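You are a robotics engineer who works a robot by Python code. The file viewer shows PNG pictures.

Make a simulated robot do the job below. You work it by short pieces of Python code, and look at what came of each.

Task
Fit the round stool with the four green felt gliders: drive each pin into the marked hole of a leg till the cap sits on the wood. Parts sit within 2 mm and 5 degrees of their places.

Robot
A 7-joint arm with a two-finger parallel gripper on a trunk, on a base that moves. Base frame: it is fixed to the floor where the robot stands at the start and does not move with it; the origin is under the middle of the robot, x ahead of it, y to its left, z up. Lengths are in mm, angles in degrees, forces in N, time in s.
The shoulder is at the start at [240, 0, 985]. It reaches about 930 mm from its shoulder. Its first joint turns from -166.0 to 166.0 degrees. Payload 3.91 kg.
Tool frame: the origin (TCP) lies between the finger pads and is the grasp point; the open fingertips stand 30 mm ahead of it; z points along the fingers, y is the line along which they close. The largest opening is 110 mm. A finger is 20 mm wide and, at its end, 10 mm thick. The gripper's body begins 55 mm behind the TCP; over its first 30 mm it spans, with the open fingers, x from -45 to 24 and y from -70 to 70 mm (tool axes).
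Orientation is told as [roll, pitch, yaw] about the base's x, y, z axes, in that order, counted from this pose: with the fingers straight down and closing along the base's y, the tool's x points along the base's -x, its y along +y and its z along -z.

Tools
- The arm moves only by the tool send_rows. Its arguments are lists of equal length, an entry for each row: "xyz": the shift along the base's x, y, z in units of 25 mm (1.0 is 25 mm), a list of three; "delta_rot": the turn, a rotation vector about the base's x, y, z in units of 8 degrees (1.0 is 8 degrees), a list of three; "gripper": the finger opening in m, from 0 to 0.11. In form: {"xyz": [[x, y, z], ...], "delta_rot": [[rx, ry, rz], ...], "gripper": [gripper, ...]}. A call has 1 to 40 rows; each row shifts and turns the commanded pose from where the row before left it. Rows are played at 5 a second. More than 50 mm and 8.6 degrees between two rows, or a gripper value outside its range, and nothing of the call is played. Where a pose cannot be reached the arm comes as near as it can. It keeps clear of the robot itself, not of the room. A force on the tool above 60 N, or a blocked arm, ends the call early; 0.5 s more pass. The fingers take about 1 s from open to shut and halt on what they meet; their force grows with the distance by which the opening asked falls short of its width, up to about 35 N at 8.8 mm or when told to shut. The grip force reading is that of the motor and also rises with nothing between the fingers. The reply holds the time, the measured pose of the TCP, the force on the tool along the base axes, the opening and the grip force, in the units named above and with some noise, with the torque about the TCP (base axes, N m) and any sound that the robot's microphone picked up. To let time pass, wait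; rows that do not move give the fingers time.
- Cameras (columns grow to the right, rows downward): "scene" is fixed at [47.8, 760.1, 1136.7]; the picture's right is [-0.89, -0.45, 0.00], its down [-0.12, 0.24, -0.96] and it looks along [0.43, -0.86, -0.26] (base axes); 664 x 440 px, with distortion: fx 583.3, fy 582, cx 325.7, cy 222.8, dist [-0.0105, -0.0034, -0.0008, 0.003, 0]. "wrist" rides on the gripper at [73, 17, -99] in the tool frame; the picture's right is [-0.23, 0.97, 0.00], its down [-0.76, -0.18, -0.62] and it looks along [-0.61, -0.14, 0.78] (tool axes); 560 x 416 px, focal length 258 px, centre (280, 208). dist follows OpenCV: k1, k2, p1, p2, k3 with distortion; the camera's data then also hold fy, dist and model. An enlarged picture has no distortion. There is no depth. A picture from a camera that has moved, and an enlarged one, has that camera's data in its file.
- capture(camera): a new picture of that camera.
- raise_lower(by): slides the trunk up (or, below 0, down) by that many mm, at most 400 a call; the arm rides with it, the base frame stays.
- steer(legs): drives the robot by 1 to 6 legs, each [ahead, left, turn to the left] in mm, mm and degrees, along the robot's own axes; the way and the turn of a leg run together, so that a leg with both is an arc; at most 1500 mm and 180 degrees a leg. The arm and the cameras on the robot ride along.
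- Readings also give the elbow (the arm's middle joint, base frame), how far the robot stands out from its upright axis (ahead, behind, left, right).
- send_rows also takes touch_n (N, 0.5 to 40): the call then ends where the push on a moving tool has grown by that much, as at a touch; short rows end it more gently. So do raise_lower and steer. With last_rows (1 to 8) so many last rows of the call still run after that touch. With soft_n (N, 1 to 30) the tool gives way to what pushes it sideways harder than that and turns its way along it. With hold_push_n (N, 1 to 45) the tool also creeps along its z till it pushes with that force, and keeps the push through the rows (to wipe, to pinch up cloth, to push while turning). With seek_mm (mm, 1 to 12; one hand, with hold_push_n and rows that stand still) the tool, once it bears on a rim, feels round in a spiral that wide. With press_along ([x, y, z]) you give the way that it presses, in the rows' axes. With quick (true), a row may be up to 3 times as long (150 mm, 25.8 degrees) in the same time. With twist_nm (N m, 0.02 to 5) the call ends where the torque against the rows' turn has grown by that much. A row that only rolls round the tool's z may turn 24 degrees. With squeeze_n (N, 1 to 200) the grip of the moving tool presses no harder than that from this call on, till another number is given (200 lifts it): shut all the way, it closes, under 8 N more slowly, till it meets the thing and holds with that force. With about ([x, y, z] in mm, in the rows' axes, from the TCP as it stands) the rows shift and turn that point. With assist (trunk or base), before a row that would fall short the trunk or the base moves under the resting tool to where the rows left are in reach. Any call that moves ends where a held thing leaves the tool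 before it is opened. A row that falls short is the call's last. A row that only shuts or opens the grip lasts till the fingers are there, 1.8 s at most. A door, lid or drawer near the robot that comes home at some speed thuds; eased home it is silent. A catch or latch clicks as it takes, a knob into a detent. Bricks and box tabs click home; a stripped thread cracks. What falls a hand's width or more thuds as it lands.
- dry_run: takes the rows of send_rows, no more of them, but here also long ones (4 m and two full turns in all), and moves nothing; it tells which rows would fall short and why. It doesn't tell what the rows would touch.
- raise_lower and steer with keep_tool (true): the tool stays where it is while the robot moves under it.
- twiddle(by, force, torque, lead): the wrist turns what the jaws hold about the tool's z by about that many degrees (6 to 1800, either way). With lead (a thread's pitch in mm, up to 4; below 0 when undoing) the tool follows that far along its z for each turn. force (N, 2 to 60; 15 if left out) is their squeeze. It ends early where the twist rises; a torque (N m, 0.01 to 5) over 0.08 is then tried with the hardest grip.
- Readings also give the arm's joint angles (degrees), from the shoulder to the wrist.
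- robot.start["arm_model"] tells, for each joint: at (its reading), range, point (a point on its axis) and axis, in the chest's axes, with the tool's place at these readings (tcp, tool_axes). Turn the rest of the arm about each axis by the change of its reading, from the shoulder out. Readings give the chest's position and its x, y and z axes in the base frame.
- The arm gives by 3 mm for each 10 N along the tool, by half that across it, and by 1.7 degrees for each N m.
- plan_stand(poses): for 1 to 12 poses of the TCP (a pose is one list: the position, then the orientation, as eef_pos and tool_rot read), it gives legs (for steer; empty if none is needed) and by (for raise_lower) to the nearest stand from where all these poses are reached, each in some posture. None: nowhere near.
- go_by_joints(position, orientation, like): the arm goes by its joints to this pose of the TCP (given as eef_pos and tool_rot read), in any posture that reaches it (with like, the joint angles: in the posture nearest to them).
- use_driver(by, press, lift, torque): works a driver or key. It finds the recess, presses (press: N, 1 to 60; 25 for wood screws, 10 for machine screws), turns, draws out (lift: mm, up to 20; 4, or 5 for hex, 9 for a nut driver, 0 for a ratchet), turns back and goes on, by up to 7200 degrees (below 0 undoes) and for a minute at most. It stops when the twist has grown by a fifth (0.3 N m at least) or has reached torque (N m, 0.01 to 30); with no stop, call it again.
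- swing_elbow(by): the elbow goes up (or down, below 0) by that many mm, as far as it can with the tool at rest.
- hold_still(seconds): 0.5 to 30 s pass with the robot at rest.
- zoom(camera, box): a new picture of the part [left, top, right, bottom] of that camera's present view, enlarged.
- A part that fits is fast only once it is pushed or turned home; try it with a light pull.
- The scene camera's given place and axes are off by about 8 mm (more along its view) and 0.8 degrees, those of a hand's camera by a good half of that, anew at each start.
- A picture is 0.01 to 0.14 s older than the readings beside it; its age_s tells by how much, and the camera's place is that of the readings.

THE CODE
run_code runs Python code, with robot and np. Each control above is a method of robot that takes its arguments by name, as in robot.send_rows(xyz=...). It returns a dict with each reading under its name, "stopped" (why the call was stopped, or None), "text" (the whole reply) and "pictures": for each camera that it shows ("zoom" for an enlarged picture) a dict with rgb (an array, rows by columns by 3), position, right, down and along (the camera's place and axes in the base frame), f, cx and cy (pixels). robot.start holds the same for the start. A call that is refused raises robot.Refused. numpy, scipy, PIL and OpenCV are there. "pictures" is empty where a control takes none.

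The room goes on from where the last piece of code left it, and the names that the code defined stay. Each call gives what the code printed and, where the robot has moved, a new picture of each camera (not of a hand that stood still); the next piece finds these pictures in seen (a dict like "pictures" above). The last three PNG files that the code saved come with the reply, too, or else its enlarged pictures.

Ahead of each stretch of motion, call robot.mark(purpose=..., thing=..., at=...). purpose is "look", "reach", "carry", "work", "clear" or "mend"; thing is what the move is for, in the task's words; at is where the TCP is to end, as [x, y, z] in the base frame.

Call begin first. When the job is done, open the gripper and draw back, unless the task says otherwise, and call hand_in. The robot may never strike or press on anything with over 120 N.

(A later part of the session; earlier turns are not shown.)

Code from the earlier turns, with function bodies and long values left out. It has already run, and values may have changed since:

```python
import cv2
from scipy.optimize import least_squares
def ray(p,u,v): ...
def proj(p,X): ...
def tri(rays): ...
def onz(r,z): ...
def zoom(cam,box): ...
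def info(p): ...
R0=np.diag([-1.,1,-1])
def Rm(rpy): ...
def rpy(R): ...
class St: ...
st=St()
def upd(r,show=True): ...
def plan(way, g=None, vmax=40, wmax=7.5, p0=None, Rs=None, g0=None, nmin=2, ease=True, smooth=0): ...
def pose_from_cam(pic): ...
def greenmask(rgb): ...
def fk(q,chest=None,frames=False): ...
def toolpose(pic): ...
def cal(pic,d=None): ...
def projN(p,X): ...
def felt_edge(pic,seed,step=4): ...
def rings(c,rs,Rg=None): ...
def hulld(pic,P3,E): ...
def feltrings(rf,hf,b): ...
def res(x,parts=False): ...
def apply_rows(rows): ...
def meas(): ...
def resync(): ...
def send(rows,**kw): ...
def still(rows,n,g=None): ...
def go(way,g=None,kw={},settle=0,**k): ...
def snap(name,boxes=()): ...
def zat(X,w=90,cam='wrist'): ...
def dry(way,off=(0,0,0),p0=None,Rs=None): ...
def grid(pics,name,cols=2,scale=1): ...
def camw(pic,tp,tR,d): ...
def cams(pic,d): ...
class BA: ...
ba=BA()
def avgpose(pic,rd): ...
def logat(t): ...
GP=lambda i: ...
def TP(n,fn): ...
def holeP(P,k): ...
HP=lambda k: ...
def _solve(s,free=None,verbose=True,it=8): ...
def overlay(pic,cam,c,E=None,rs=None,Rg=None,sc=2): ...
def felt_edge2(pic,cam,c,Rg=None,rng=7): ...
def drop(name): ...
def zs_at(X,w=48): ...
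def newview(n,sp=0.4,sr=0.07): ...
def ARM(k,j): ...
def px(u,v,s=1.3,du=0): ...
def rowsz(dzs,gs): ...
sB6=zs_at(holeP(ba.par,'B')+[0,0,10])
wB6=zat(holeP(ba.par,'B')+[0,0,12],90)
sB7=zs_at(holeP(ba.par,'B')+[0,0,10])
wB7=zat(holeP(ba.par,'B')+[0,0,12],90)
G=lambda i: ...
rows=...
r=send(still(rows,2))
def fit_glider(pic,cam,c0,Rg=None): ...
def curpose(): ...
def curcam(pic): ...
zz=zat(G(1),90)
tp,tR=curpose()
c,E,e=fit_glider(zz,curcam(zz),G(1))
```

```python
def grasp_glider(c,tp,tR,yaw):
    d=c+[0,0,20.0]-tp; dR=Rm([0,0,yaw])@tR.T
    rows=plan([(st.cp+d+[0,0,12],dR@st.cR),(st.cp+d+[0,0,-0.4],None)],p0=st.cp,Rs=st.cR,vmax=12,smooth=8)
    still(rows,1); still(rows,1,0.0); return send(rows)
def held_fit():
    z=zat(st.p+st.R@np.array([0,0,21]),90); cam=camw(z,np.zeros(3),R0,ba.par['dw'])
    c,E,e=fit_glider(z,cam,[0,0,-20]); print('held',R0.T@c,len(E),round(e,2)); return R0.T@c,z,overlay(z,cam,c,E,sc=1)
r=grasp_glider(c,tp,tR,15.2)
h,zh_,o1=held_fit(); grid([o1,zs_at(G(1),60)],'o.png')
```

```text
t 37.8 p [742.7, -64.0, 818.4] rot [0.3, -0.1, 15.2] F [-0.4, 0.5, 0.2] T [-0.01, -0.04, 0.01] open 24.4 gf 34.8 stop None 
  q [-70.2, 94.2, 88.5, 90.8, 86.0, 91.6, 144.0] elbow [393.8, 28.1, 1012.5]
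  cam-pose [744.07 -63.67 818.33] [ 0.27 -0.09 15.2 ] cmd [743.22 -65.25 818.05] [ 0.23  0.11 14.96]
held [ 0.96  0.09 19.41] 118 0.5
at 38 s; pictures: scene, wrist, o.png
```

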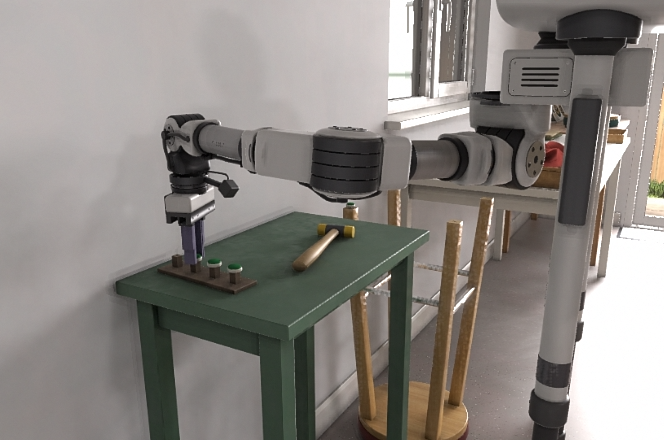

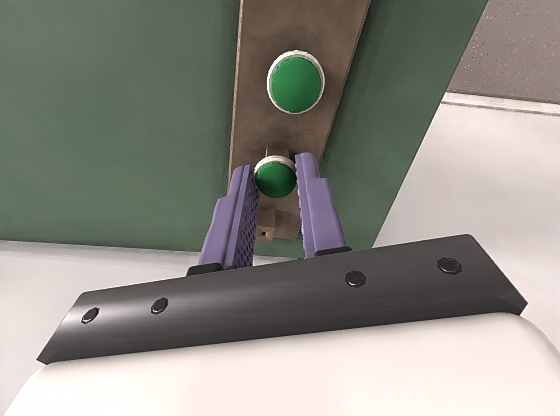

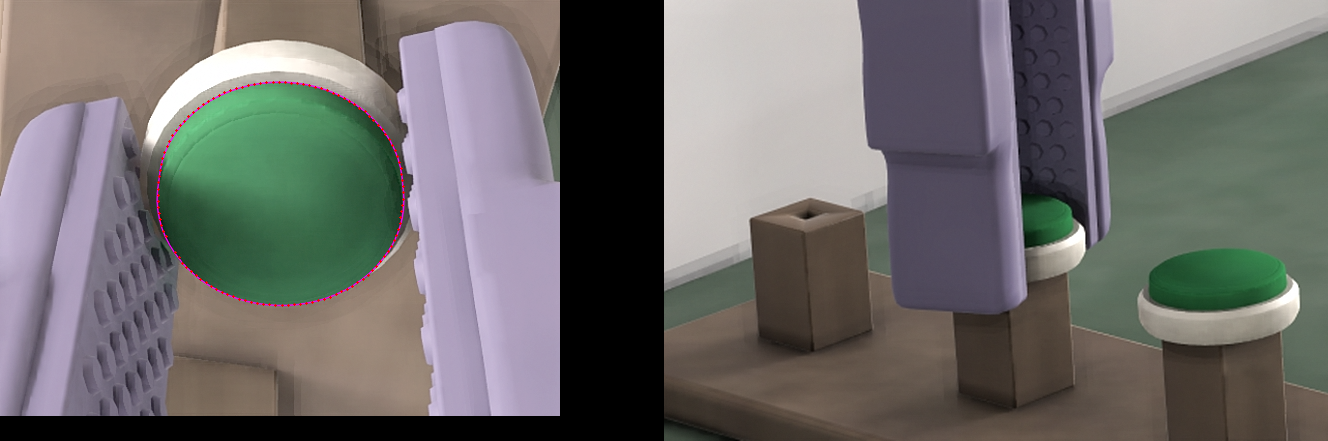

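```python
PIN=ba.par['pin'][0]
def hover(k,h,yaw,dz=18): 
    R=Rm([0,0,yaw]); return holeP(ba.par,k)+[0,0,dz]-R@(h+[0,0,PIN]),R
tgt,Rt=hover('A',h,-40); print(tgt)
robot.mark(purpose='carry',thing='green felt glider',at=(tgt-[0,0,28]).tolist())
way=[(st.cp+[0,0,45],None),((715,-130,885),Rm([0,0,8])),((600,-500,885),Rm([0,0,-22])),(tgt+[12,8,45],Rt),(tgt,Rt)]
print(dry(way))
rows=plan(way,p0=st.cp,Rs=st.cR,vmax=40,smooth=16)
print(np.cumsum(np.array(rows['xyz'])*25,0)[:5])
r=send(still(rows,2))
h,zh_,o1=held_fit(); wz=zat(holeP(ba.par,'A')+[0,0,3],90); sz=zs_at(holeP(ba.par,'A')+[0,0,15])
grid([wz,sz],'o.png',2,1.3)
```

```text
[ 419.06 -689.17  810.64]
every row is in reach
[[   0.      0.     13.21]
 [  -1.27   -2.91   39.19]
 [ -15.03  -34.49   56.69]
 [ -29.58  -70.02   66.18]
 [ -41.59 -107.76   66.95]]
t 42.7 p [419.7, -690.1, 813.4] rot [-0.1, 0.1, -39.8] F [0.2, 0.9, 0.8] T [0.01, -0.01, 0.02] open 24.4 gf 35.2 stop None 
  q [6.5, 101.8, 92.0, 117.5, 80.4, 82.6, 96.6] elbow [587.1, -373.9, 1056.2]
  cam-pose [ 420.82 -690.48  812.38] [ -0.31  -0.07 -39.77] cmd [ 419.06 -689.17  810.64] [  0.   0. -40.]
held [ 0.91  0.08 19.42] 120 0.46
at 43 s; pictures: scene, wrist, o.png
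```

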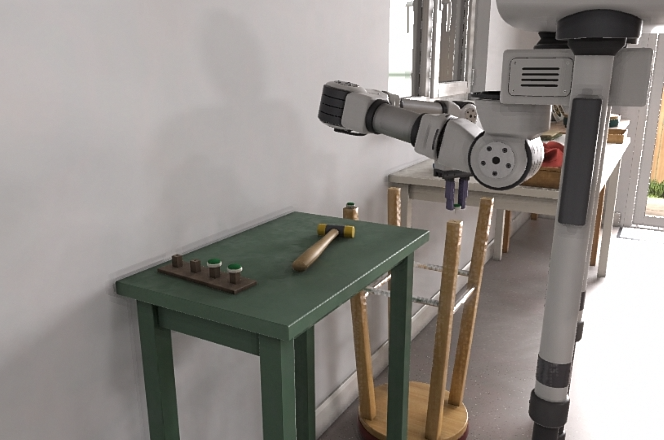

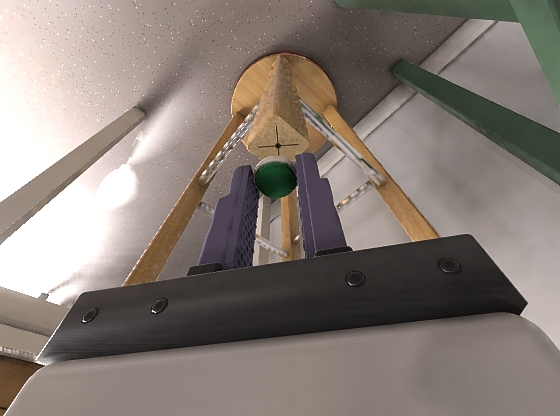

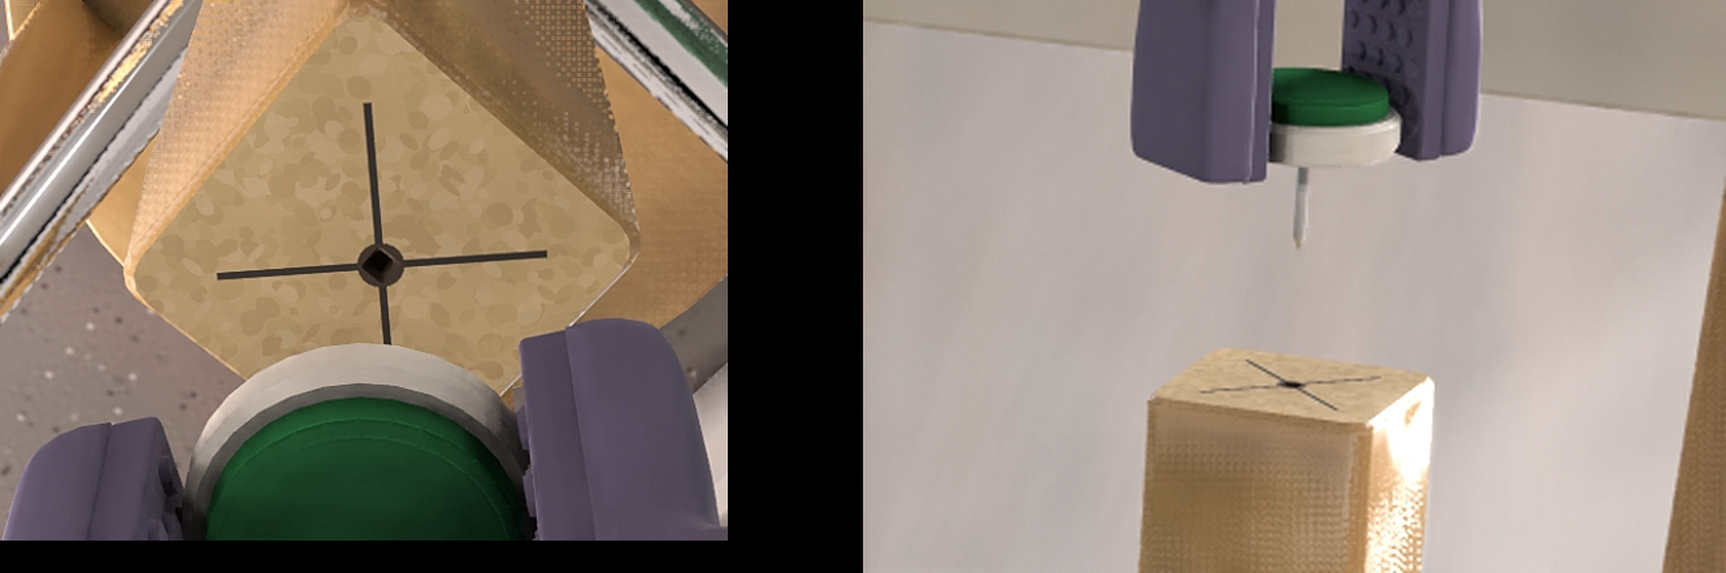

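```python
def local(k,h,wz,sz,whole,warms,spin,shole):
    b=BA(); b.par.update({n:ba.par[n].copy() for n in('dw','ds','felt')}); tp,tR=curpose(); b.view('v',tp,tR,0.6,0.07)
    b.var('H',holeP(ba.par,k),[2,2,0.7]); b.var('ang',[ba.par['stool'][3]],[2]); b.var('h',h,[0.25,0.1,0.4])
    cw=b.cam(b.par,'v',wz); H0=b.par['H']
    if whole: b.point('wh','v',wz,px(*whole),lambda P:P['H'],0.08)
    Hc=onz(ray(cw,*px(*whole)),H0[2]) if whole else H0
    for i,uv in enumerate(warms):
        q=onz(ray(cw,*px(*uv)),H0[2])-Hc; j=int(round((np.degrees(np.arctan2(q[1],q[0]))-45-b.par['ang'][0])/90))
        b.point(f'arm{i}','v',wz,px(*uv),lambda P,j=j:P['H']+ba.par['arm'][0]*np.array([np.cos(np.radians(P['ang'][0]+45+90*j)),np.sin(np.radians(P['ang'][0]+45+90*j)),0]),0.1)
    tipf=lambda P:(lambda t:t[0]+t[1]@(P['h']+[0,0,PIN]))(b.tp(P,'v'))
    if spin: b.point('pin','scene',sz,px(*spin,du=863.2),tipf,0.06)
    if shole: b.point('sh','scene',sz,px(*shole,du=863.2),lambda P:P['H'],0.05)
    b.solve(free=['v_v','H','ang','h']); e=b.par['H']-tipf(b.par); print('err',e,'tool',b.tp(b.par,'v')[0],rpy(b.tp(b.par,'v')[1])); return e,b
e,b=local('A',h,wz,sz,(380.5,265),[(367,103),(217,276),(547,254)],(1299,251),(1292,384.5))
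```

```text
H [ 418.32 -687.76  749.46] +- [0.18 0.56 0.2 ]
ang [-3.55] +- [0.19]
h [ 0.82  0.1  19.4 ] +- [0.2  0.1  0.28]
cost 3.9 {'wh': 0.5, 'arm0': 0.6, 'arm1': 0.3, 'arm2': 1.2, 'pin': 0.4, 'sh': 0.6}
err [ -0.45   2.11 -19.03] tool [ 419.46 -690.36  811.92] [ -0.22   0.03 -39.78]
at 43 s; pictures: none, as the robot has not moved
```

```python
def down_to(e,gap=3.0):
    return go([(st.cp+[e[0],e[1],(e[2]+gap)*0.55],None),(st.cp+e+[0,0,gap-0.5],None)],vmax=8,smooth=8,settle=1)
r=down_to(e)
wz=zat(holeP(ba.par,'A')+[0,0,3],90); sz=zs_at(holeP(ba.par,'A')+[0,0,10]); grid([wz,sz],'o.png',2,1.3)
```

```text
t 44.0 p [418.7, -686.3, 795.3] rot [-0.1, 0.1, -39.8] F [0.2, -0.5, 0.6] T [0.01, 0.02, -0.01] open 24.4 gf 35.2 stop None 
  q [6.3, 100.7, 94.0, 118.3, 82.4, 81.3, 96.1] elbow [587.8, -373.5, 1050.4]
  cam-pose [ 418.51 -686.11  793.47] [ -0.25   0.08 -39.86] cmd [ 418.61 -687.05  794.11] [  0.   0. -40.]
at 44 s; pictures: scene, wrist, o.png
```

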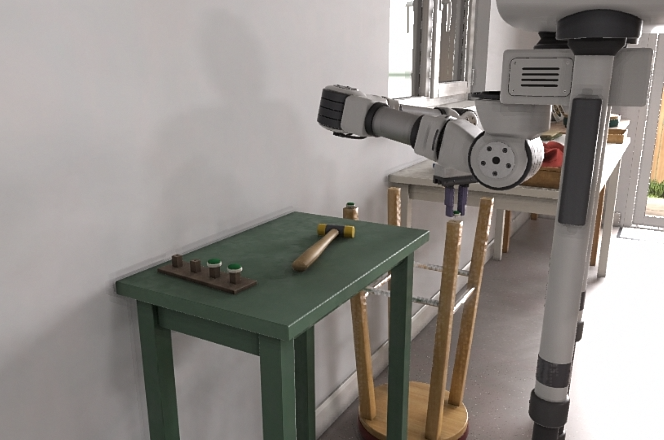

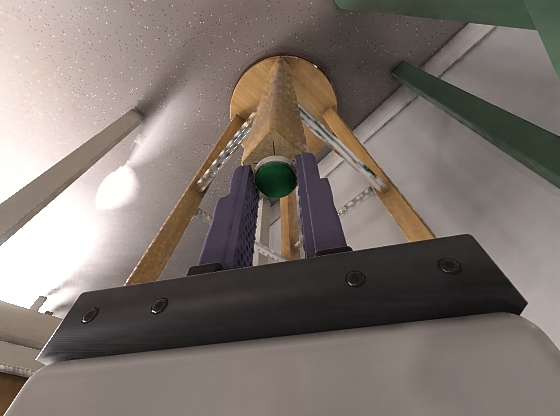

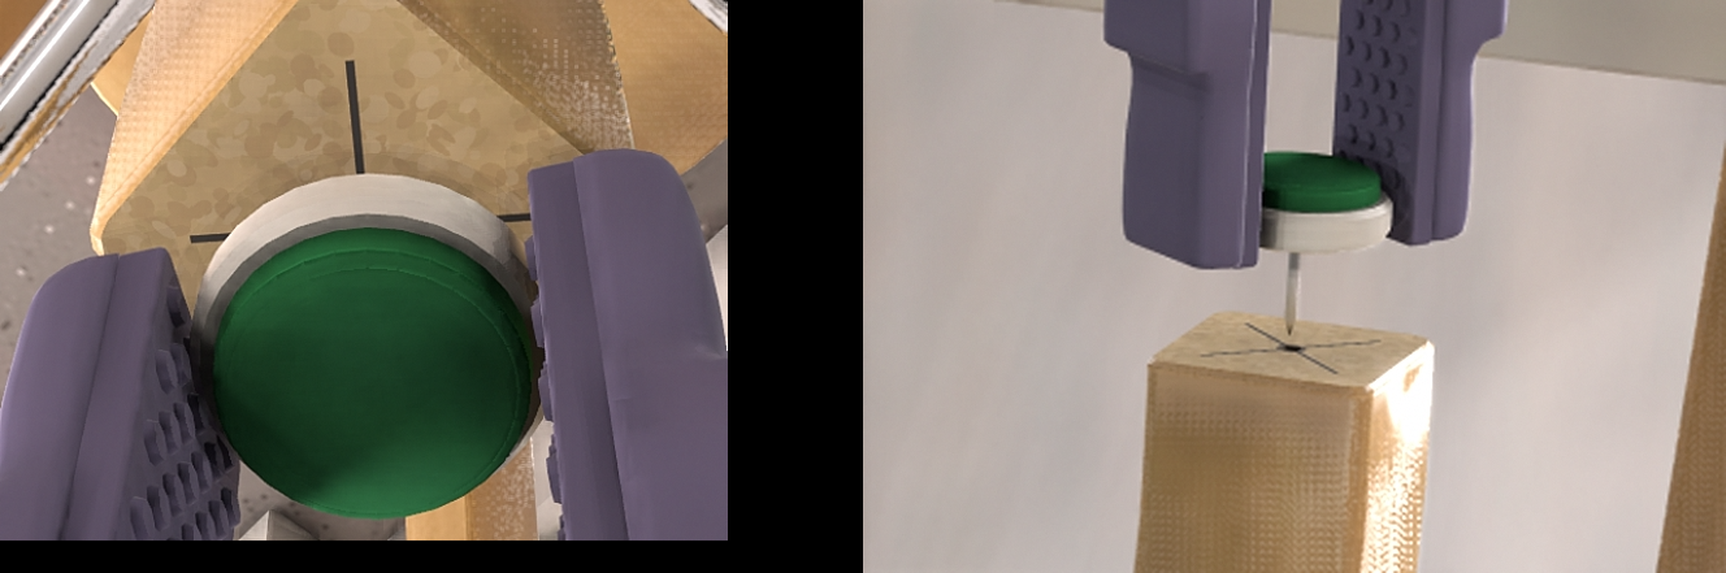

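```python
e,b=local('A',h,wz,sz,None,[(349.5,61),(190,240)],(1290.5,338),(1293,348))
```

```text
H [ 418.   -687.21  749.61] +- [0.18 0.57 0.2 ]
ang [-3.39] +- [0.27]
h [ 0.8   0.1  19.19] +- [0.2 0.1 0.3]
cost 1.1 {'arm0': 0.3, 'arm1': 0.4, 'pin': 0.4, 'sh': 0.3}
err [-0.02 -1.3  -1.75] tool [ 418.71 -686.44  794.59] [ -0.17   0.09 -39.83]
at 44 s; pictures: none, as the robot has not moved
```

```python
def press_in(e,k):
    robot.mark(purpose='work',thing='green felt glider',at=(st.cp+[e[0],e[1],e[2]-10]).tolist())
    rows=rowsz([0,-1.2,-1.6]+[-2.0]*15,[0.0]*18); rows['xyz'][0][:2]=[e[0]/25,e[1]/25]
    r=send(rows,touch_n=26)
    wz=zat(holeP(ba.par,k)+[0,0,10],90); sz=zs_at(holeP(ba.par,k)+[0,0,10]); grid([wz,sz],'o.png',2,1.3); return r
r=press_in(e*[1,0.9,1],'A'); h2,_,_=held_fit()
```

```text
t 47.4 p [419.5, -688.5, 784.3] rot [-0.1, 0.0, -39.8] F [0.3, 1.0, 2.2] T [0.07, -0.04, 0.03] open 24.4 gf 34.7 stop stopped in row 14: the force on the tool changed by as much as was asked; the commanded pose now lies on the row's line, as far along as the tool got 
  q [6.8, 99.9, 95.3, 118.1, 83.7, 80.5, 95.9] elbow [588.6, -373.2, 1039.4]
  cam-pose [ 419.39 -688.89  782.75] [ -0.22  -0.14 -39.7 ] cmd [ 419.39 -688.89  782.75] [ -0.22  -0.14 -39.7 ]
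held [ 0.89  0.08 19.46] 120 0.44
at 47 s; pictures: scene, wrist, o.png
```

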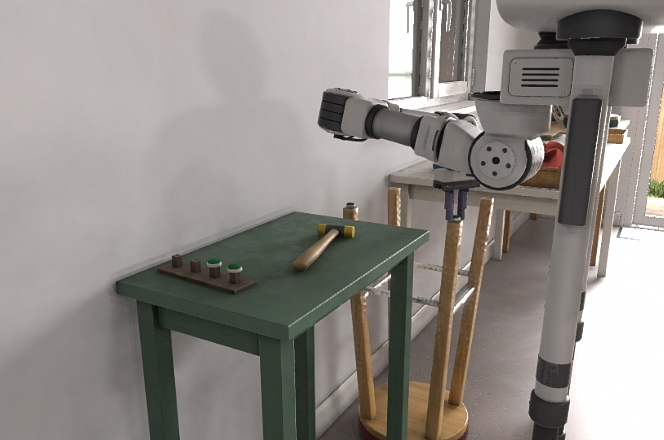

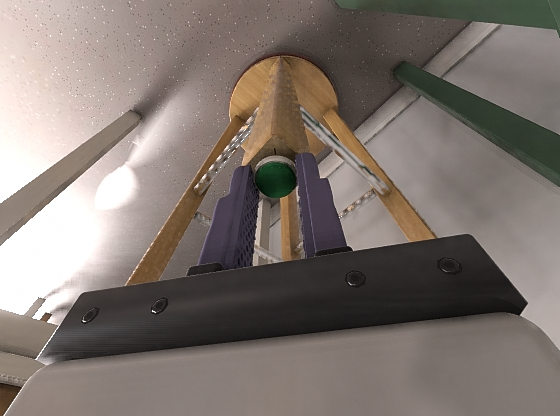

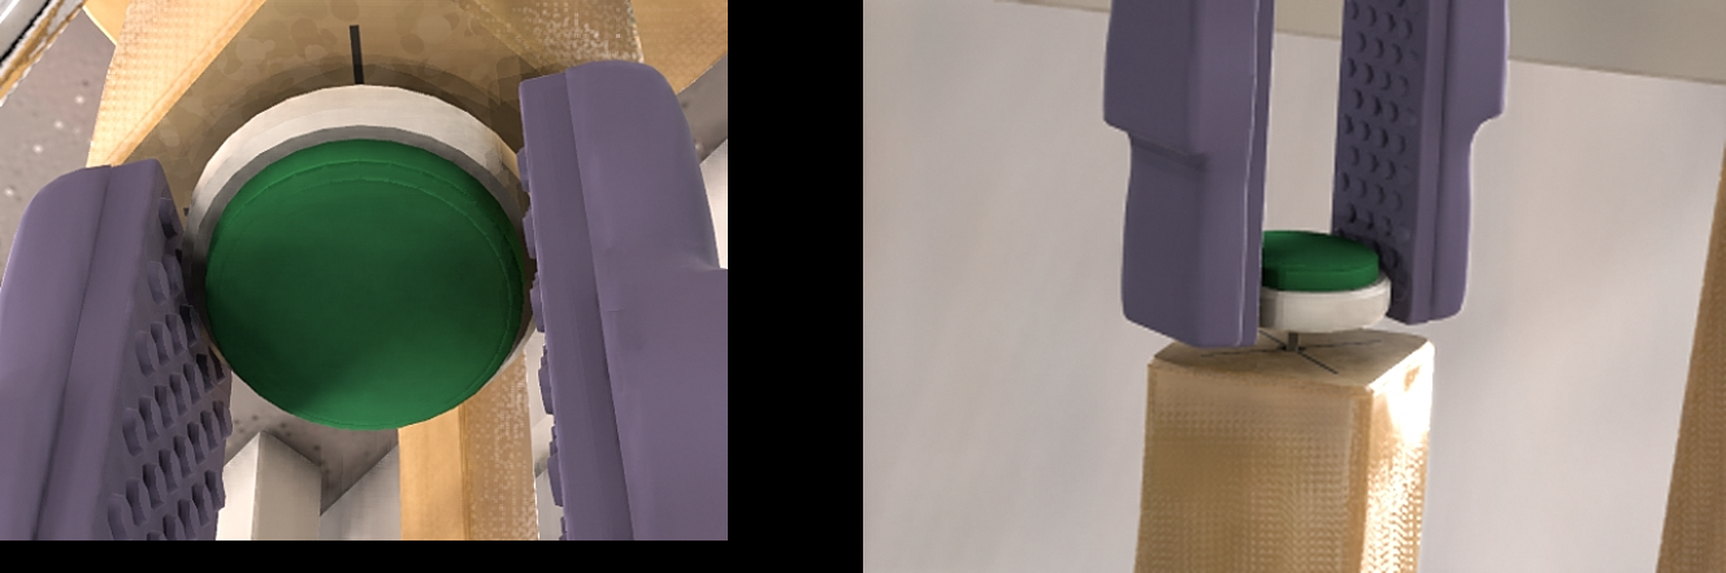

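```python
st.cp=np.array([419.3,-688.4,782.6]); st.cR=Rm([-0.15,-0.02,-39.75])
robot.mark(purpose='clear',thing='green felt glider',at=(st.cp+[0,0,50]).tolist())
r=send(rowsz([0],[0.04]))
robot.mark(purpose='reach',thing='green felt glider',at=(G(2)+[0,0,20]).tolist())
way=[(st.cp+[0,0,55],None),((470,-620,875),Rm([0,0,-33])),((672,-130,880),Rm([0,0,14])),(G(2)+[0,0,48],Rm([0,0,18]))]
r=send(still(plan(way,g=0.04,p0=st.cp,Rs=st.cR,vmax=42,smooth=18),3))
zz=zat(G(2),90); tp,tR=curpose(); c,E,e=fit_glider(zz,curcam(zz),G(2)); print(c,G(2),len(E),e,'tool',tp,rpy(tR))
grid([overlay(zz,curcam(zz),c,E,sc=1),zs_at(holeP(ba.par,'A')+[0,0,10])],'o.png',2)
```

```text
t 48.1 p [418.3, -690.0, 783.1] rot [-0.1, 0.0, -39.8] F [-0.6, 0.3, -0.2] T [0.03, -0.01, -0.01] open 40.5 gf 0.1 stop None 
  q [6.8, 99.8, 95.5, 118.1, 83.9, 80.4, 95.8] elbow [588.0, -373.3, 1043.7]
  cam-pose [ 418.92 -688.61  780.93] [ -0.21  -0.13 -39.76] cmd [ 419.3 -688.4  782.6] [ -0.15  -0.02 -39.75]
t 52.8 p [693.1, -55.1, 847.6] rot [0.2, 0.0, 17.8] F [0.1, -0.8, 0.1] T [0.0, 0.0, 0.01] open 40.5 gf 0.0 stop None 
  q [-78.2, 94.4, 83.9, 100.1, 84.8, 95.4, 139.9] elbow [347.2, 47.6, 1015.7]
  cam-pose [691.33 -54.33 846.  ] [ 0.37  0.07 17.84] cmd [692.57 -56.32 846.77] [ 0.  0. 18.]
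[693.17 -56.89 799.  ] [692.57 -56.32 798.77] 120 0.32422252728617185 tool [692.22 -54.72 846.8 ] [ 0.28  0.04 17.82]
at 53 s; pictures: scene, wrist, o.png
```

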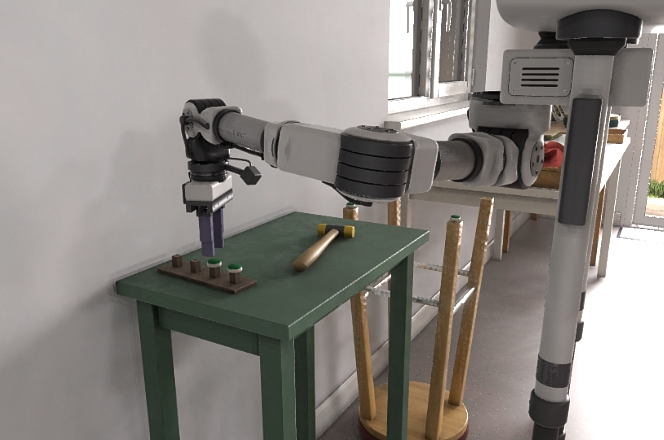

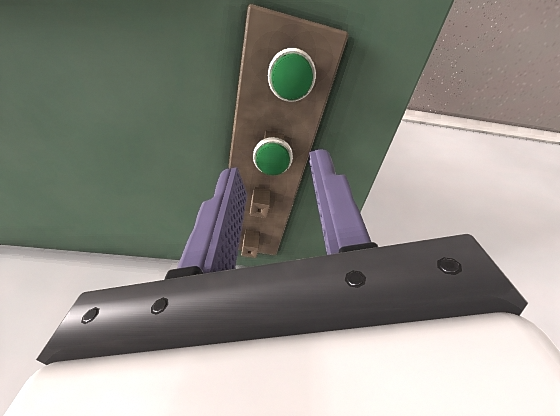

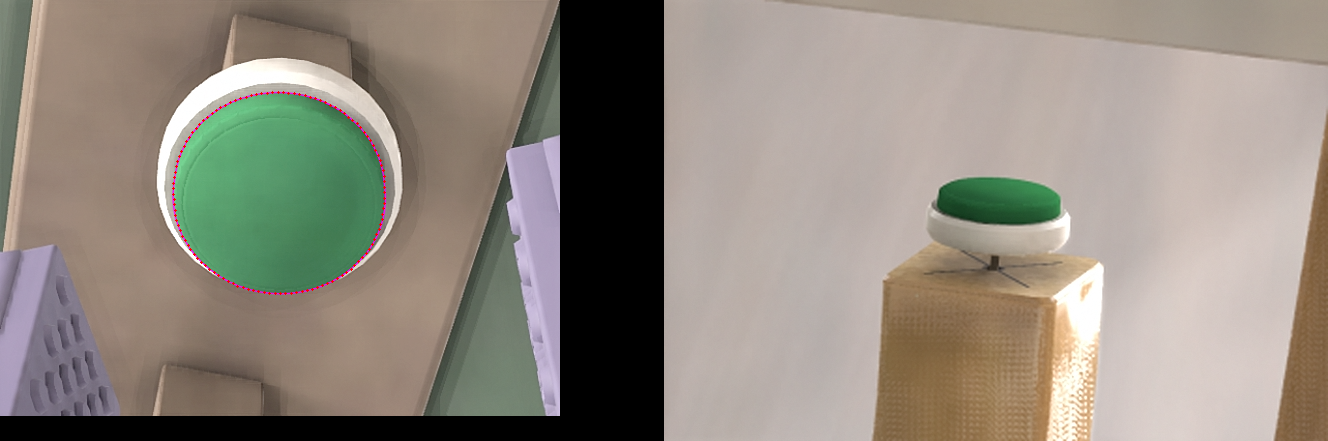

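```python
c2=c.copy(); c2[:2]=tp[:2]+0.65*(c-tp)[:2]
r=grasp_glider(c2,tp,tR,17.9)
h,zh_,o1=held_fit(); grid([o1],'o.png',1)
assert 23.5<r['opening']<25.5 and abs(h[0])<3 and 17.5<h[2]<22
tgt,Rt=hover('C',h,-40); print(tgt)
robot.mark(purpose='carry',thing='green felt glider',at=(tgt-[0,0,28]).tolist())
way=[(st.cp+[0,0,45],None),((692,-120,885),Rm([0,0,12])),(tgt+[-10,245,62],Rt)]
r=send(plan(way,p0=st.cp,Rs=st.cR,vmax=42,smooth=16))
c0=np.array(r['chest position']); r=upd(robot.steer(legs=[[0,-230,0]])); print(r['robot x, y, heading'],np.array(r['chest position'])-c0)
tp,tR=curpose(); print(tp,rpy(tR),st.cp,rpy(st.cR))
```

```text
t 54.8 p [693.3, -57.5, 819.3] rot [-0.1, -0.1, 17.8] F [0.7, 0.4, -0.5] T [-0.03, 0.01, 0.0] open 24.5 gf 35.3 stop None 
  q [-78.4, 92.3, 86.2, 100.9, 87.0, 93.1, 139.5] elbow [349.0, 51.4, 998.9]
  cam-pose [693.85 -57.48 819.4 ] [-0.19 -0.19 17.87] cmd [693.18 -57.74 818.57] [-0.28 -0.03 18.08]
held [-0.54  0.12 19.89] 120 0.43
[  698.83 -1005.83   811.12]
t 59.3 p [687.1, -759.7, 872.3] rot [0.5, 0.1, -40.0] F [0.6, 0.0, 0.2] T [0.01, -0.01, 0.03] open 24.4 gf 35.1 stop None 
  q [14.5, 99.3, 89.6, 62.5, 82.2, 95.0, 142.7] elbow [575.8, -418.8, 1042.8]
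  cam-pose [ 688.19 -759.11  870.61] [  0.5    0.19 -40.14] cmd [ 688.83 -760.83  873.12] [  0.   0. -40.]
t 61.5 p [690.9, -984.2, 871.6] rot [0.5, 0.2, -39.8] F [0.5, 0.1, 0.0] T [0.05, -0.02, 0.01] open 24.4 gf 35.5 stop None 
  q [14.5, 99.3, 89.6, 62.3, 82.2, 95.1, 142.8] elbow [576.6, -643.0, 1043.0]
[-0.0, -524.7, 0.3] [   0.2 -226.7    0. ]
[ 691.13 -984.35  871.09] [  0.48   0.29 -39.74] [ 688.83 -760.83  873.12] [  0.   0. -40.]
at 61 s; pictures: scene, wrist, o.png
```

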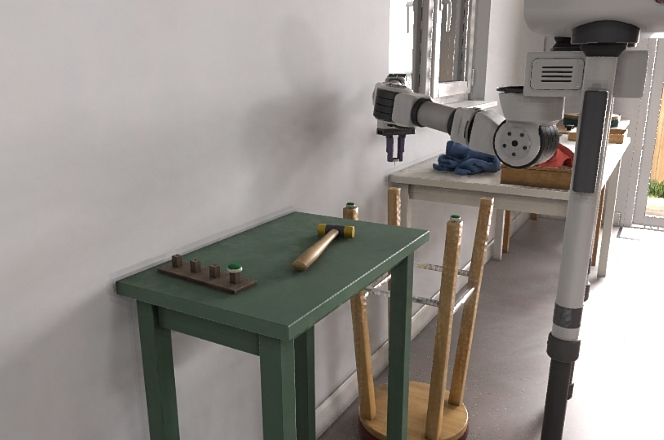

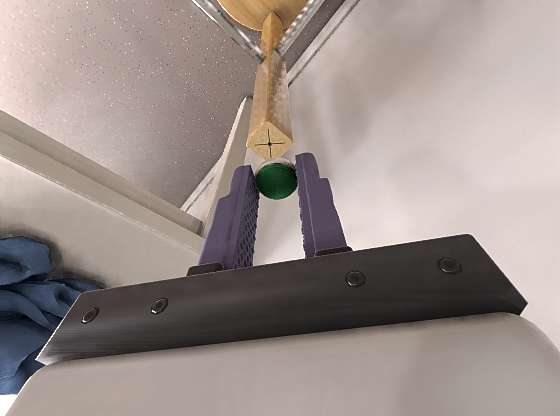

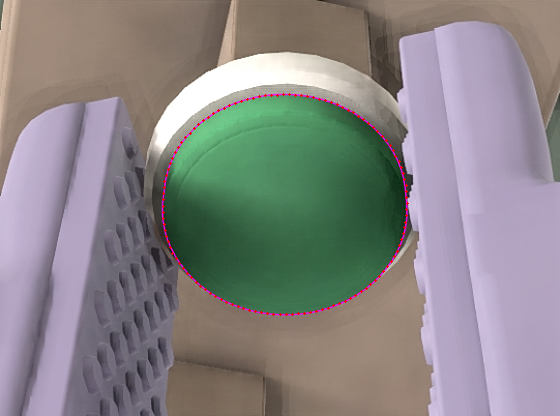

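```python
h,zh_,o1=held_fit()
wz0=zat(holeP(ba.par,'C'),70); cw=curcam(wz0); print(projN(cw,holeP(ba.par,'C')))
g_=cv2.GaussianBlur(wz0['rgb'].astype(np.float32).mean(2),(0,0),5); u0,v0=projN(cw,holeP(ba.par,'C'))[0].astype(int); sub=g_[v0-45:v0+45,u0-45:u0+45]; iv,iu=np.unravel_index(sub.argmin(),sub.shape)
Hc=onz(ray(cw,u0-45+iu+.5,v0-45+iv+.5),749.4); print(Hc,holeP(ba.par,'C'))
assert np.linalg.norm(Hc-holeP(ba.par,'C'))<5
st.cp=tp.copy(); st.cR=tR.copy()
Rt=Rm([0,0,-39.8]); tgt=(Hc+holeP(ba.par,'C'))/2+[0,0,5]-Rt@(h+[0,0,PIN])
r=go([(tgt+[0,0,25],Rt),(tgt,Rt)],vmax=18,smooth=14,settle=2)
wz=zat(holeP(ba.par,'C')+[0,0,3],90); sz=zs_at(holeP(ba.par,'C')+[0,0,10]); grid([wz,sz],'o.png',2,1.3)
```

```text
held [-0.59  0.12 19.95] 119 0.44
[[282.39 208.73]]
[  699.37 -1005.73   749.4 ] [  699.32 -1006.08   749.2 ]
t 63.3 p [699.2, -1003.9, 797.2] rot [0.2, -0.3, -39.7] F [0.4, -1.2, 0.1] T [-0.01, 0.0, 0.01] open 24.4 gf 35.1 stop None 
  q [18.2, 93.5, 93.1, 57.3, 85.7, 89.3, 144.7] elbow [572.3, -667.6, 1003.8]
  cam-pose [  699.34 -1004.21   797.37] [  0.15  -0.17 -39.8 ] cmd [  698.82 -1005.62   798.28] [  0.    0.  -39.8]
at 63 s; pictures: scene, wrist, o.png
```

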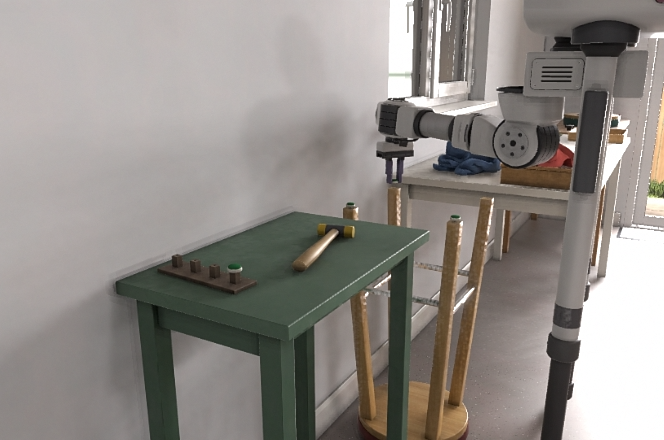

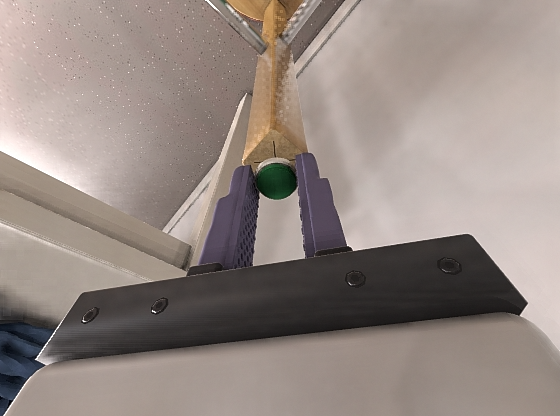

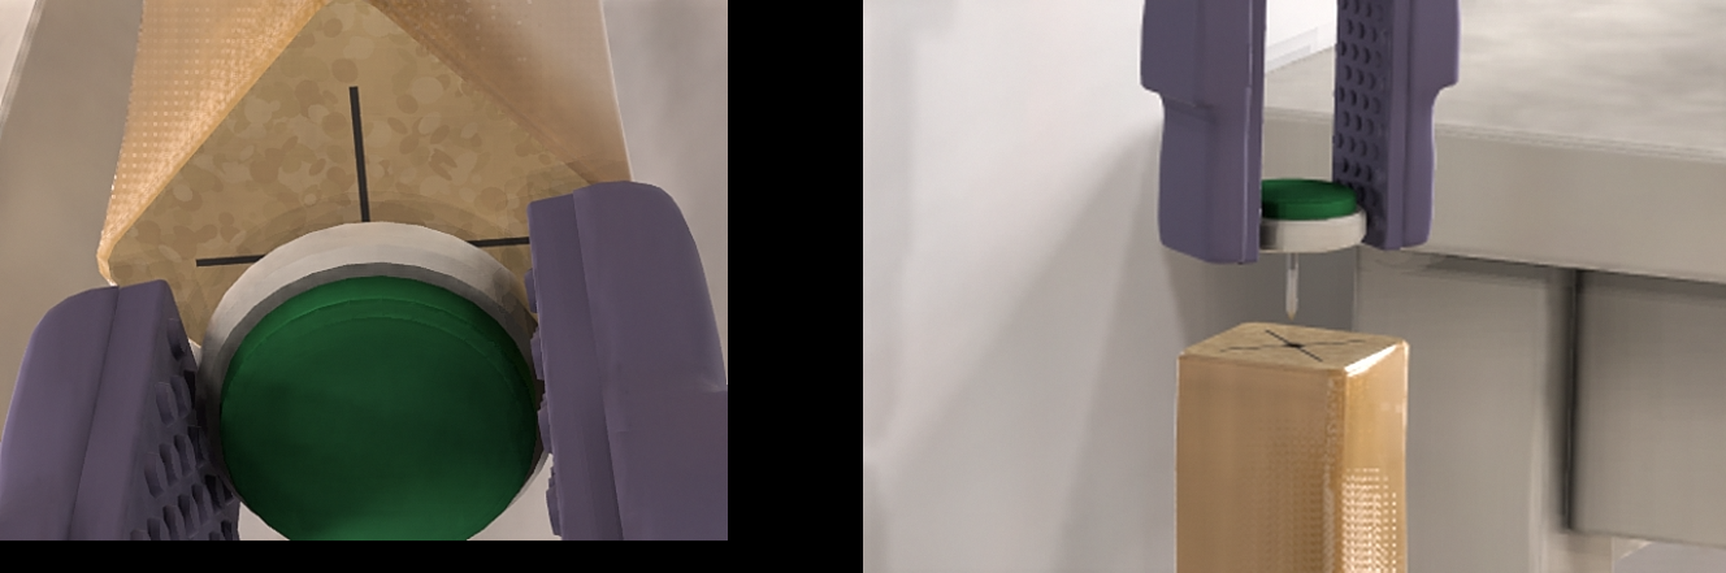

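```python
e,b=local('C',h,wz,sz,None,[(353,87),(196,263)],(1291.5,321.5),(1294.5,345))
```

```text
H [  699.04 -1005.75   749.47] +- [0.24 0.56 0.2 ]
ang [-3.37] +- [0.27]
h [-0.57  0.1  19.71] +- [0.22 0.1  0.31]
cost 1.3 {'arm0': 0.2, 'arm1': 0.2, 'pin': 0.4, 'sh': 0.1}
err [-0.35 -1.03 -4.43] tool [  698.67 -1004.43   797.65] [  0.17  -0.23 -39.75]
at 63 s; pictures: none, as the robot has not moved
```

```python
def press_in(e,k):
    robot.mark(purpose='work',thing='green felt glider',at=(st.cp+[e[0],e[1],e[2]-10]).tolist())
    rows=rowsz([-1.0,-1.2,-1.6]+[-2.0]*19,[0.0]*22); rows['xyz'][0][:2]=[e[0]/25,e[1]/25]
    r=send(rows,touch_n=26)
    wz=zat(holeP(ba.par,k)+[0,0,10],90); sz=zs_at(holeP(ba.par,k)+[0,0,10]); grid([wz,sz],'o.png',2,1.3); return r
r=press_in(e*[0.9,0.9,1],'C'); h2,_,_=held_fit()
```

```text
t 67.3 p [699.0, -1007.1, 785.4] rot [-0.1, -0.1, -39.7] F [-2.1, 3.1, 4.1] T [0.18, 0.02, 0.0] open 24.4 gf 34.7 stop stopped in row 17: the force on the tool changed by as much as was asked; the commanded pose now lies on the row's line, as far along as the tool got 
  q [18.4, 92.4, 93.6, 56.9, 86.1, 88.2, 144.7] elbow [570.2, -667.8, 996.8]
  cam-pose [  699.46 -1004.85   783.06] [  0.    -0.13 -39.66] cmd [  699.46 -1004.85   783.06] [  0.    -0.13 -39.66]
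held [-0.67  0.1  20.04] 120 0.42
at 67 s; pictures: scene, wrist, o.png
```

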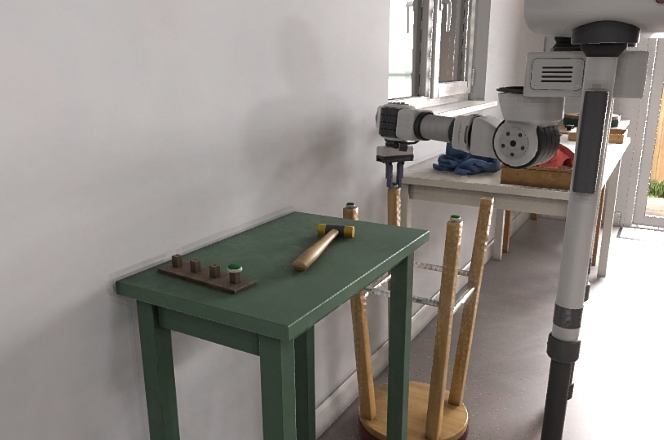

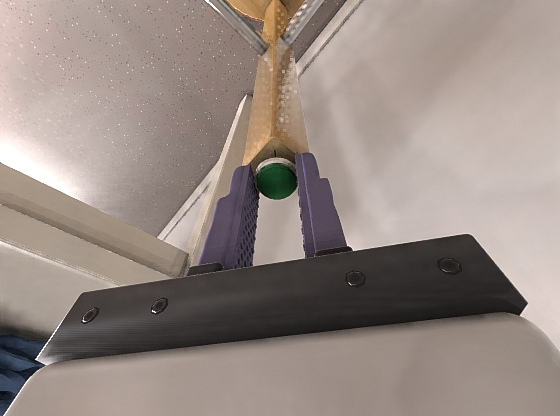

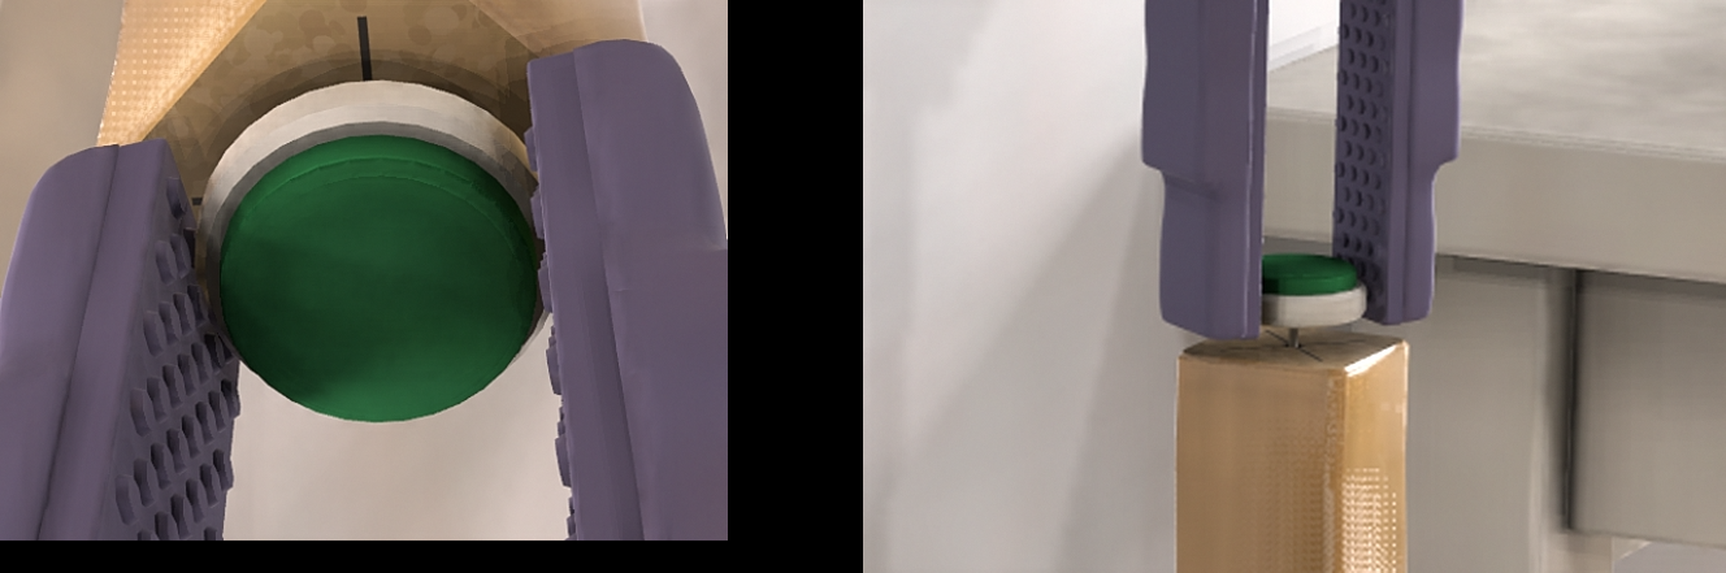

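```python
robot.mark(purpose='clear',thing='green felt glider',at=(st.cp+[0,0,50]).tolist())
r=send(rowsz([0],[0.04])); tp,tR=curpose(); st.cp=tp.copy(); st.cR=tR.copy()
robot.mark(purpose='reach',thing='green felt glider',at=(G(3)+[0,0,20]).tolist())
way=[(st.cp+[0,0,55],None),((698,-930,875),Rm([0,0,-34])),((650,-130,880),Rm([0,0,33])),(G(3)+[0,0,48],Rm([0,0,38]))]
print(dry(way))
r=send(still(plan(way,g=0.04,p0=st.cp,Rs=st.cR,vmax=45,smooth=18),3))
zz=zat(G(3),90); tp,tR=curpose(); c,E,e=fit_glider(zz,curcam(zz),G(3)); print(c,G(3),len(E),e,'tool',tp,rpy(tR))
grid([overlay(zz,curcam(zz),c,E,sc=1),zs_at(holeP(ba.par,'C')+[0,0,10])],'o.png',2)
```

```text
t 68.7 p [699.0, -1007.0, 785.6] rot [-0.1, 0.0, -39.7] F [0.8, 0.1, 0.1] T [-0.01, -0.03, -0.02] open 40.5 gf 0.1 stop None 
  q [18.3, 92.4, 93.6, 57.1, 86.1, 88.2, 144.7] elbow [570.7, -667.8, 998.1]
  cam-pose [  699.36 -1004.8    783.24] [  0.03  -0.11 -39.67] cmd [  699.46 -1004.85   783.06] [  0.    -0.13 -39.66]
every row is in reach
t 74.4 p [643.9, -51.4, 846.9] rot [-0.2, -0.3, 37.6] F [0.8, 0.1, 0.9] T [0.02, 0.01, 0.0] open 40.5 gf 0.1 stop None 
  q [-85.6, 94.7, 86.0, 72.2, 86.6, 95.0, 155.7] elbow [302.0, -165.4, 1016.5]
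  cam-pose [642.58 -50.59 845.34] [-0.25 -0.12 37.61] cmd [643.05 -49.6  846.77] [ 0.  0. 38.]
[643.81 -50.86 798.79] [643.05 -49.6  798.77] 120 0.3162818306064176 tool [643.24 -51.   846.12] [-0.23 -0.21 37.61]
at 74 s; pictures: scene, wrist, o.png
```

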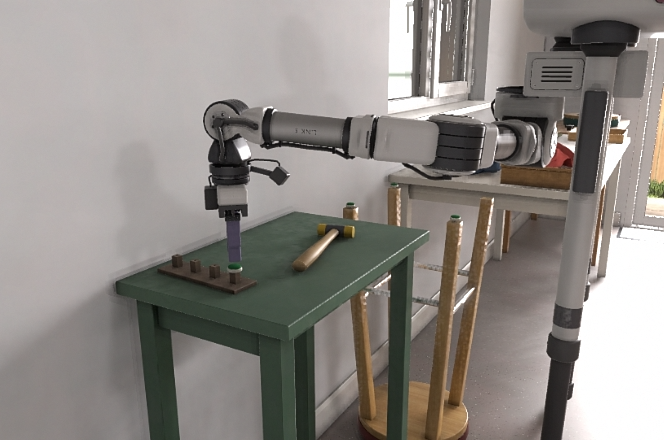

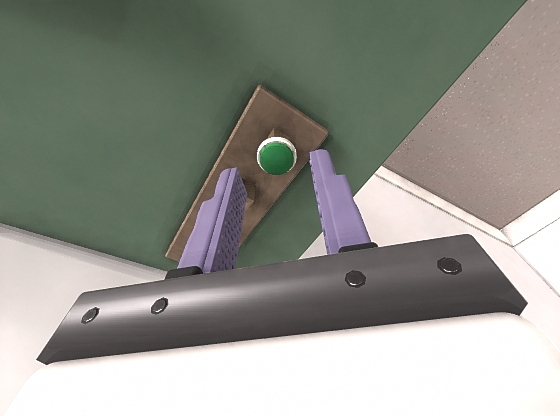

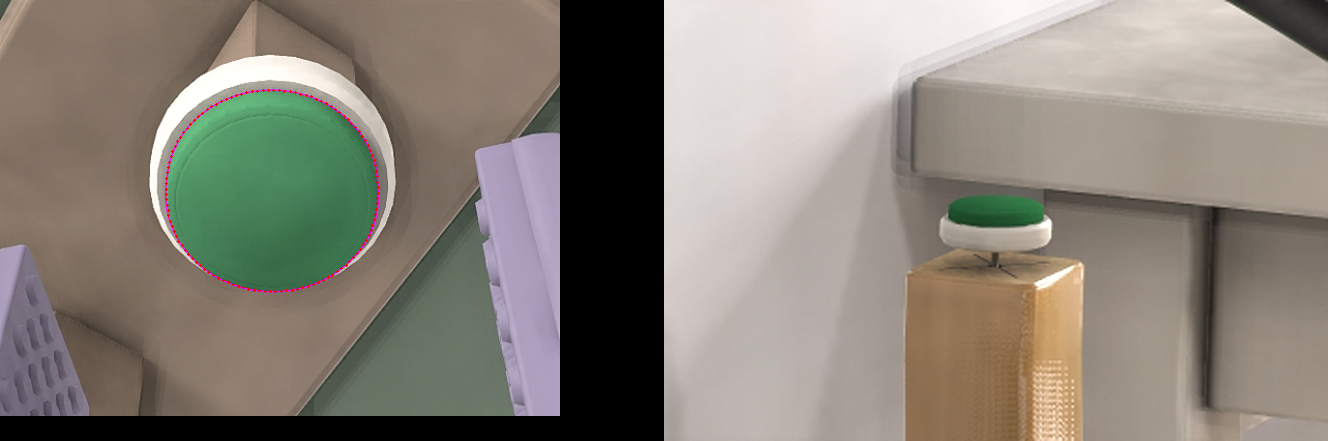

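```python
c2=c.copy(); c2[:2]=tp[:2]+0.65*(c-tp)[:2]
r=grasp_glider(c2,tp,tR,37.7)
h,zh_,o1=held_fit()
assert 23.5<r['opening']<25.5 and abs(h[0])<3 and 17.5<h[2]<22
tp,tR=curpose(); offp=st.cp-tp; print(offp)
tgt,Rt=hover('D',h,-50,dz=7); print(tgt)
robot.mark(purpose='carry',thing='green felt glider',at=(tgt-[0,0,17]).tolist())
way=[(st.cp+[0,0,45],None),((648,-120,882),Rm([0,0,33])),((640,-640,880),Rm([0,0,-15])),(tgt+[18,26,55],Rt),(tgt+[0,0,24],Rt)]
print(dry(way+[(tgt,Rt)]))
rows=plan(way+[(tgt,Rt)],p0=st.cp,Rs=st.cR,vmax=45,smooth=14); print(len(rows['xyz']))
r=send(still(rows,4))
h,zh_,o1=held_fit(); wz=zat(holeP(ba.par,'D')+[0,0,3],90); sz=zs_at(holeP(ba.par,'D')+[0,0,10]); grid([wz,sz],'o.png',2,1.3)
```

```text
t 76.4 p [643.0, -50.1, 817.8] rot [0.5, 0.2, 38.1] F [0.1, 0.1, -0.7] T [0.0, 0.02, -0.01] open 24.4 gf 35.1 stop None 
  q [-85.6, 92.8, 87.9, 72.8, 88.1, 93.2, 154.8] elbow [301.1, -164.6, 1002.4]
  cam-pose [643.25 -51.47 817.35] [ 0.47  0.25 38.06] cmd [643.42 -49.51 819.04] [ 0.23  0.21 38.09]
held [-1.12  0.14 18.14] 116 0.36
[0.29 1.27 1.47]
[ 399.23 -986.97  798.37]
every row is in reach
27
t 82.7 p [397.5, -988.0, 796.8] rot [-0.1, 0.0, -50.1] F [0.0, 0.6, -0.3] T [-0.02, -0.02, 0.0] open 24.4 gf 35.3 stop None 
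  q [18.8, 98.9, 93.9, 105.6, 82.5, 83.7, 106.6] elbow [568.6, -667.2, 1035.7]
  cam-pose [ 398.08 -987.58  795.71] [ -0.19  -0.04 -50.05] cmd [ 399.23 -986.97  798.37] [  0.   0. -50.]
held [-1.2   0.12 18.17] 120 0.43
at 83 s; pictures: scene, wrist, o.png
```

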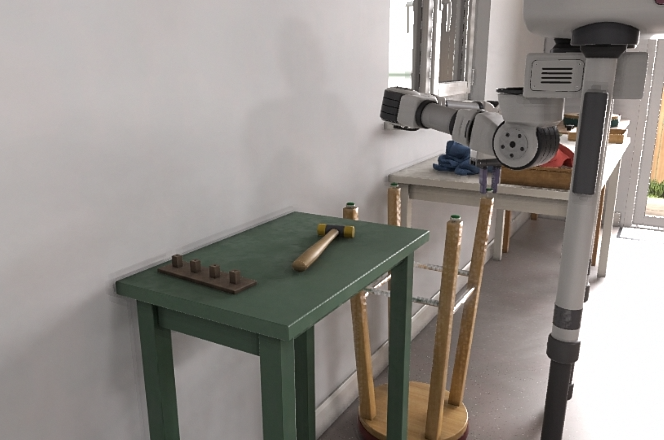

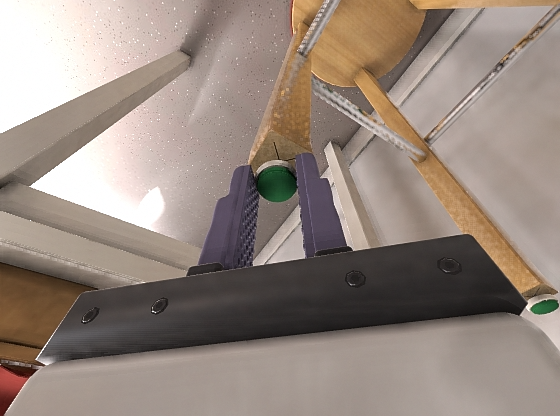

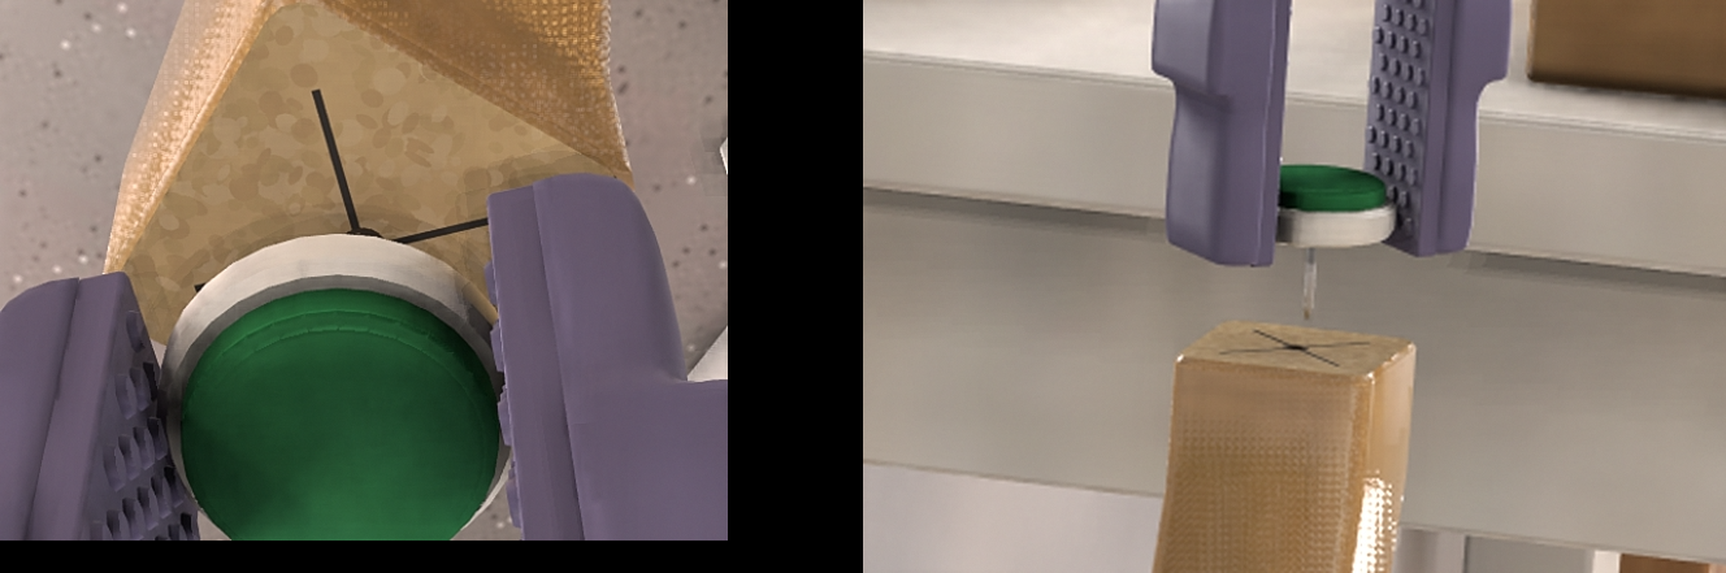

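```python
e,b=local('D',h,wz,sz,None,[(316,90),(194.5,289)],(1307.5,323),(1296.5,348))
```

```text
H [ 399.93 -987.61  749.05] +- [0.17 0.59 0.2 ]
ang [-3.53] +- [0.27]
h [-1.19  0.13 18.29] +- [0.22 0.09 0.31]
cost 0.9 {'arm0': 0.4, 'arm1': 0.5, 'pin': 0.1, 'sh': 0.2}
err [ 1.33  0.93 -4.21] tool [ 397.8  -987.64  795.59] [ -0.14  -0.02 -50.07]
at 83 s; pictures: none, as the robot has not moved
```

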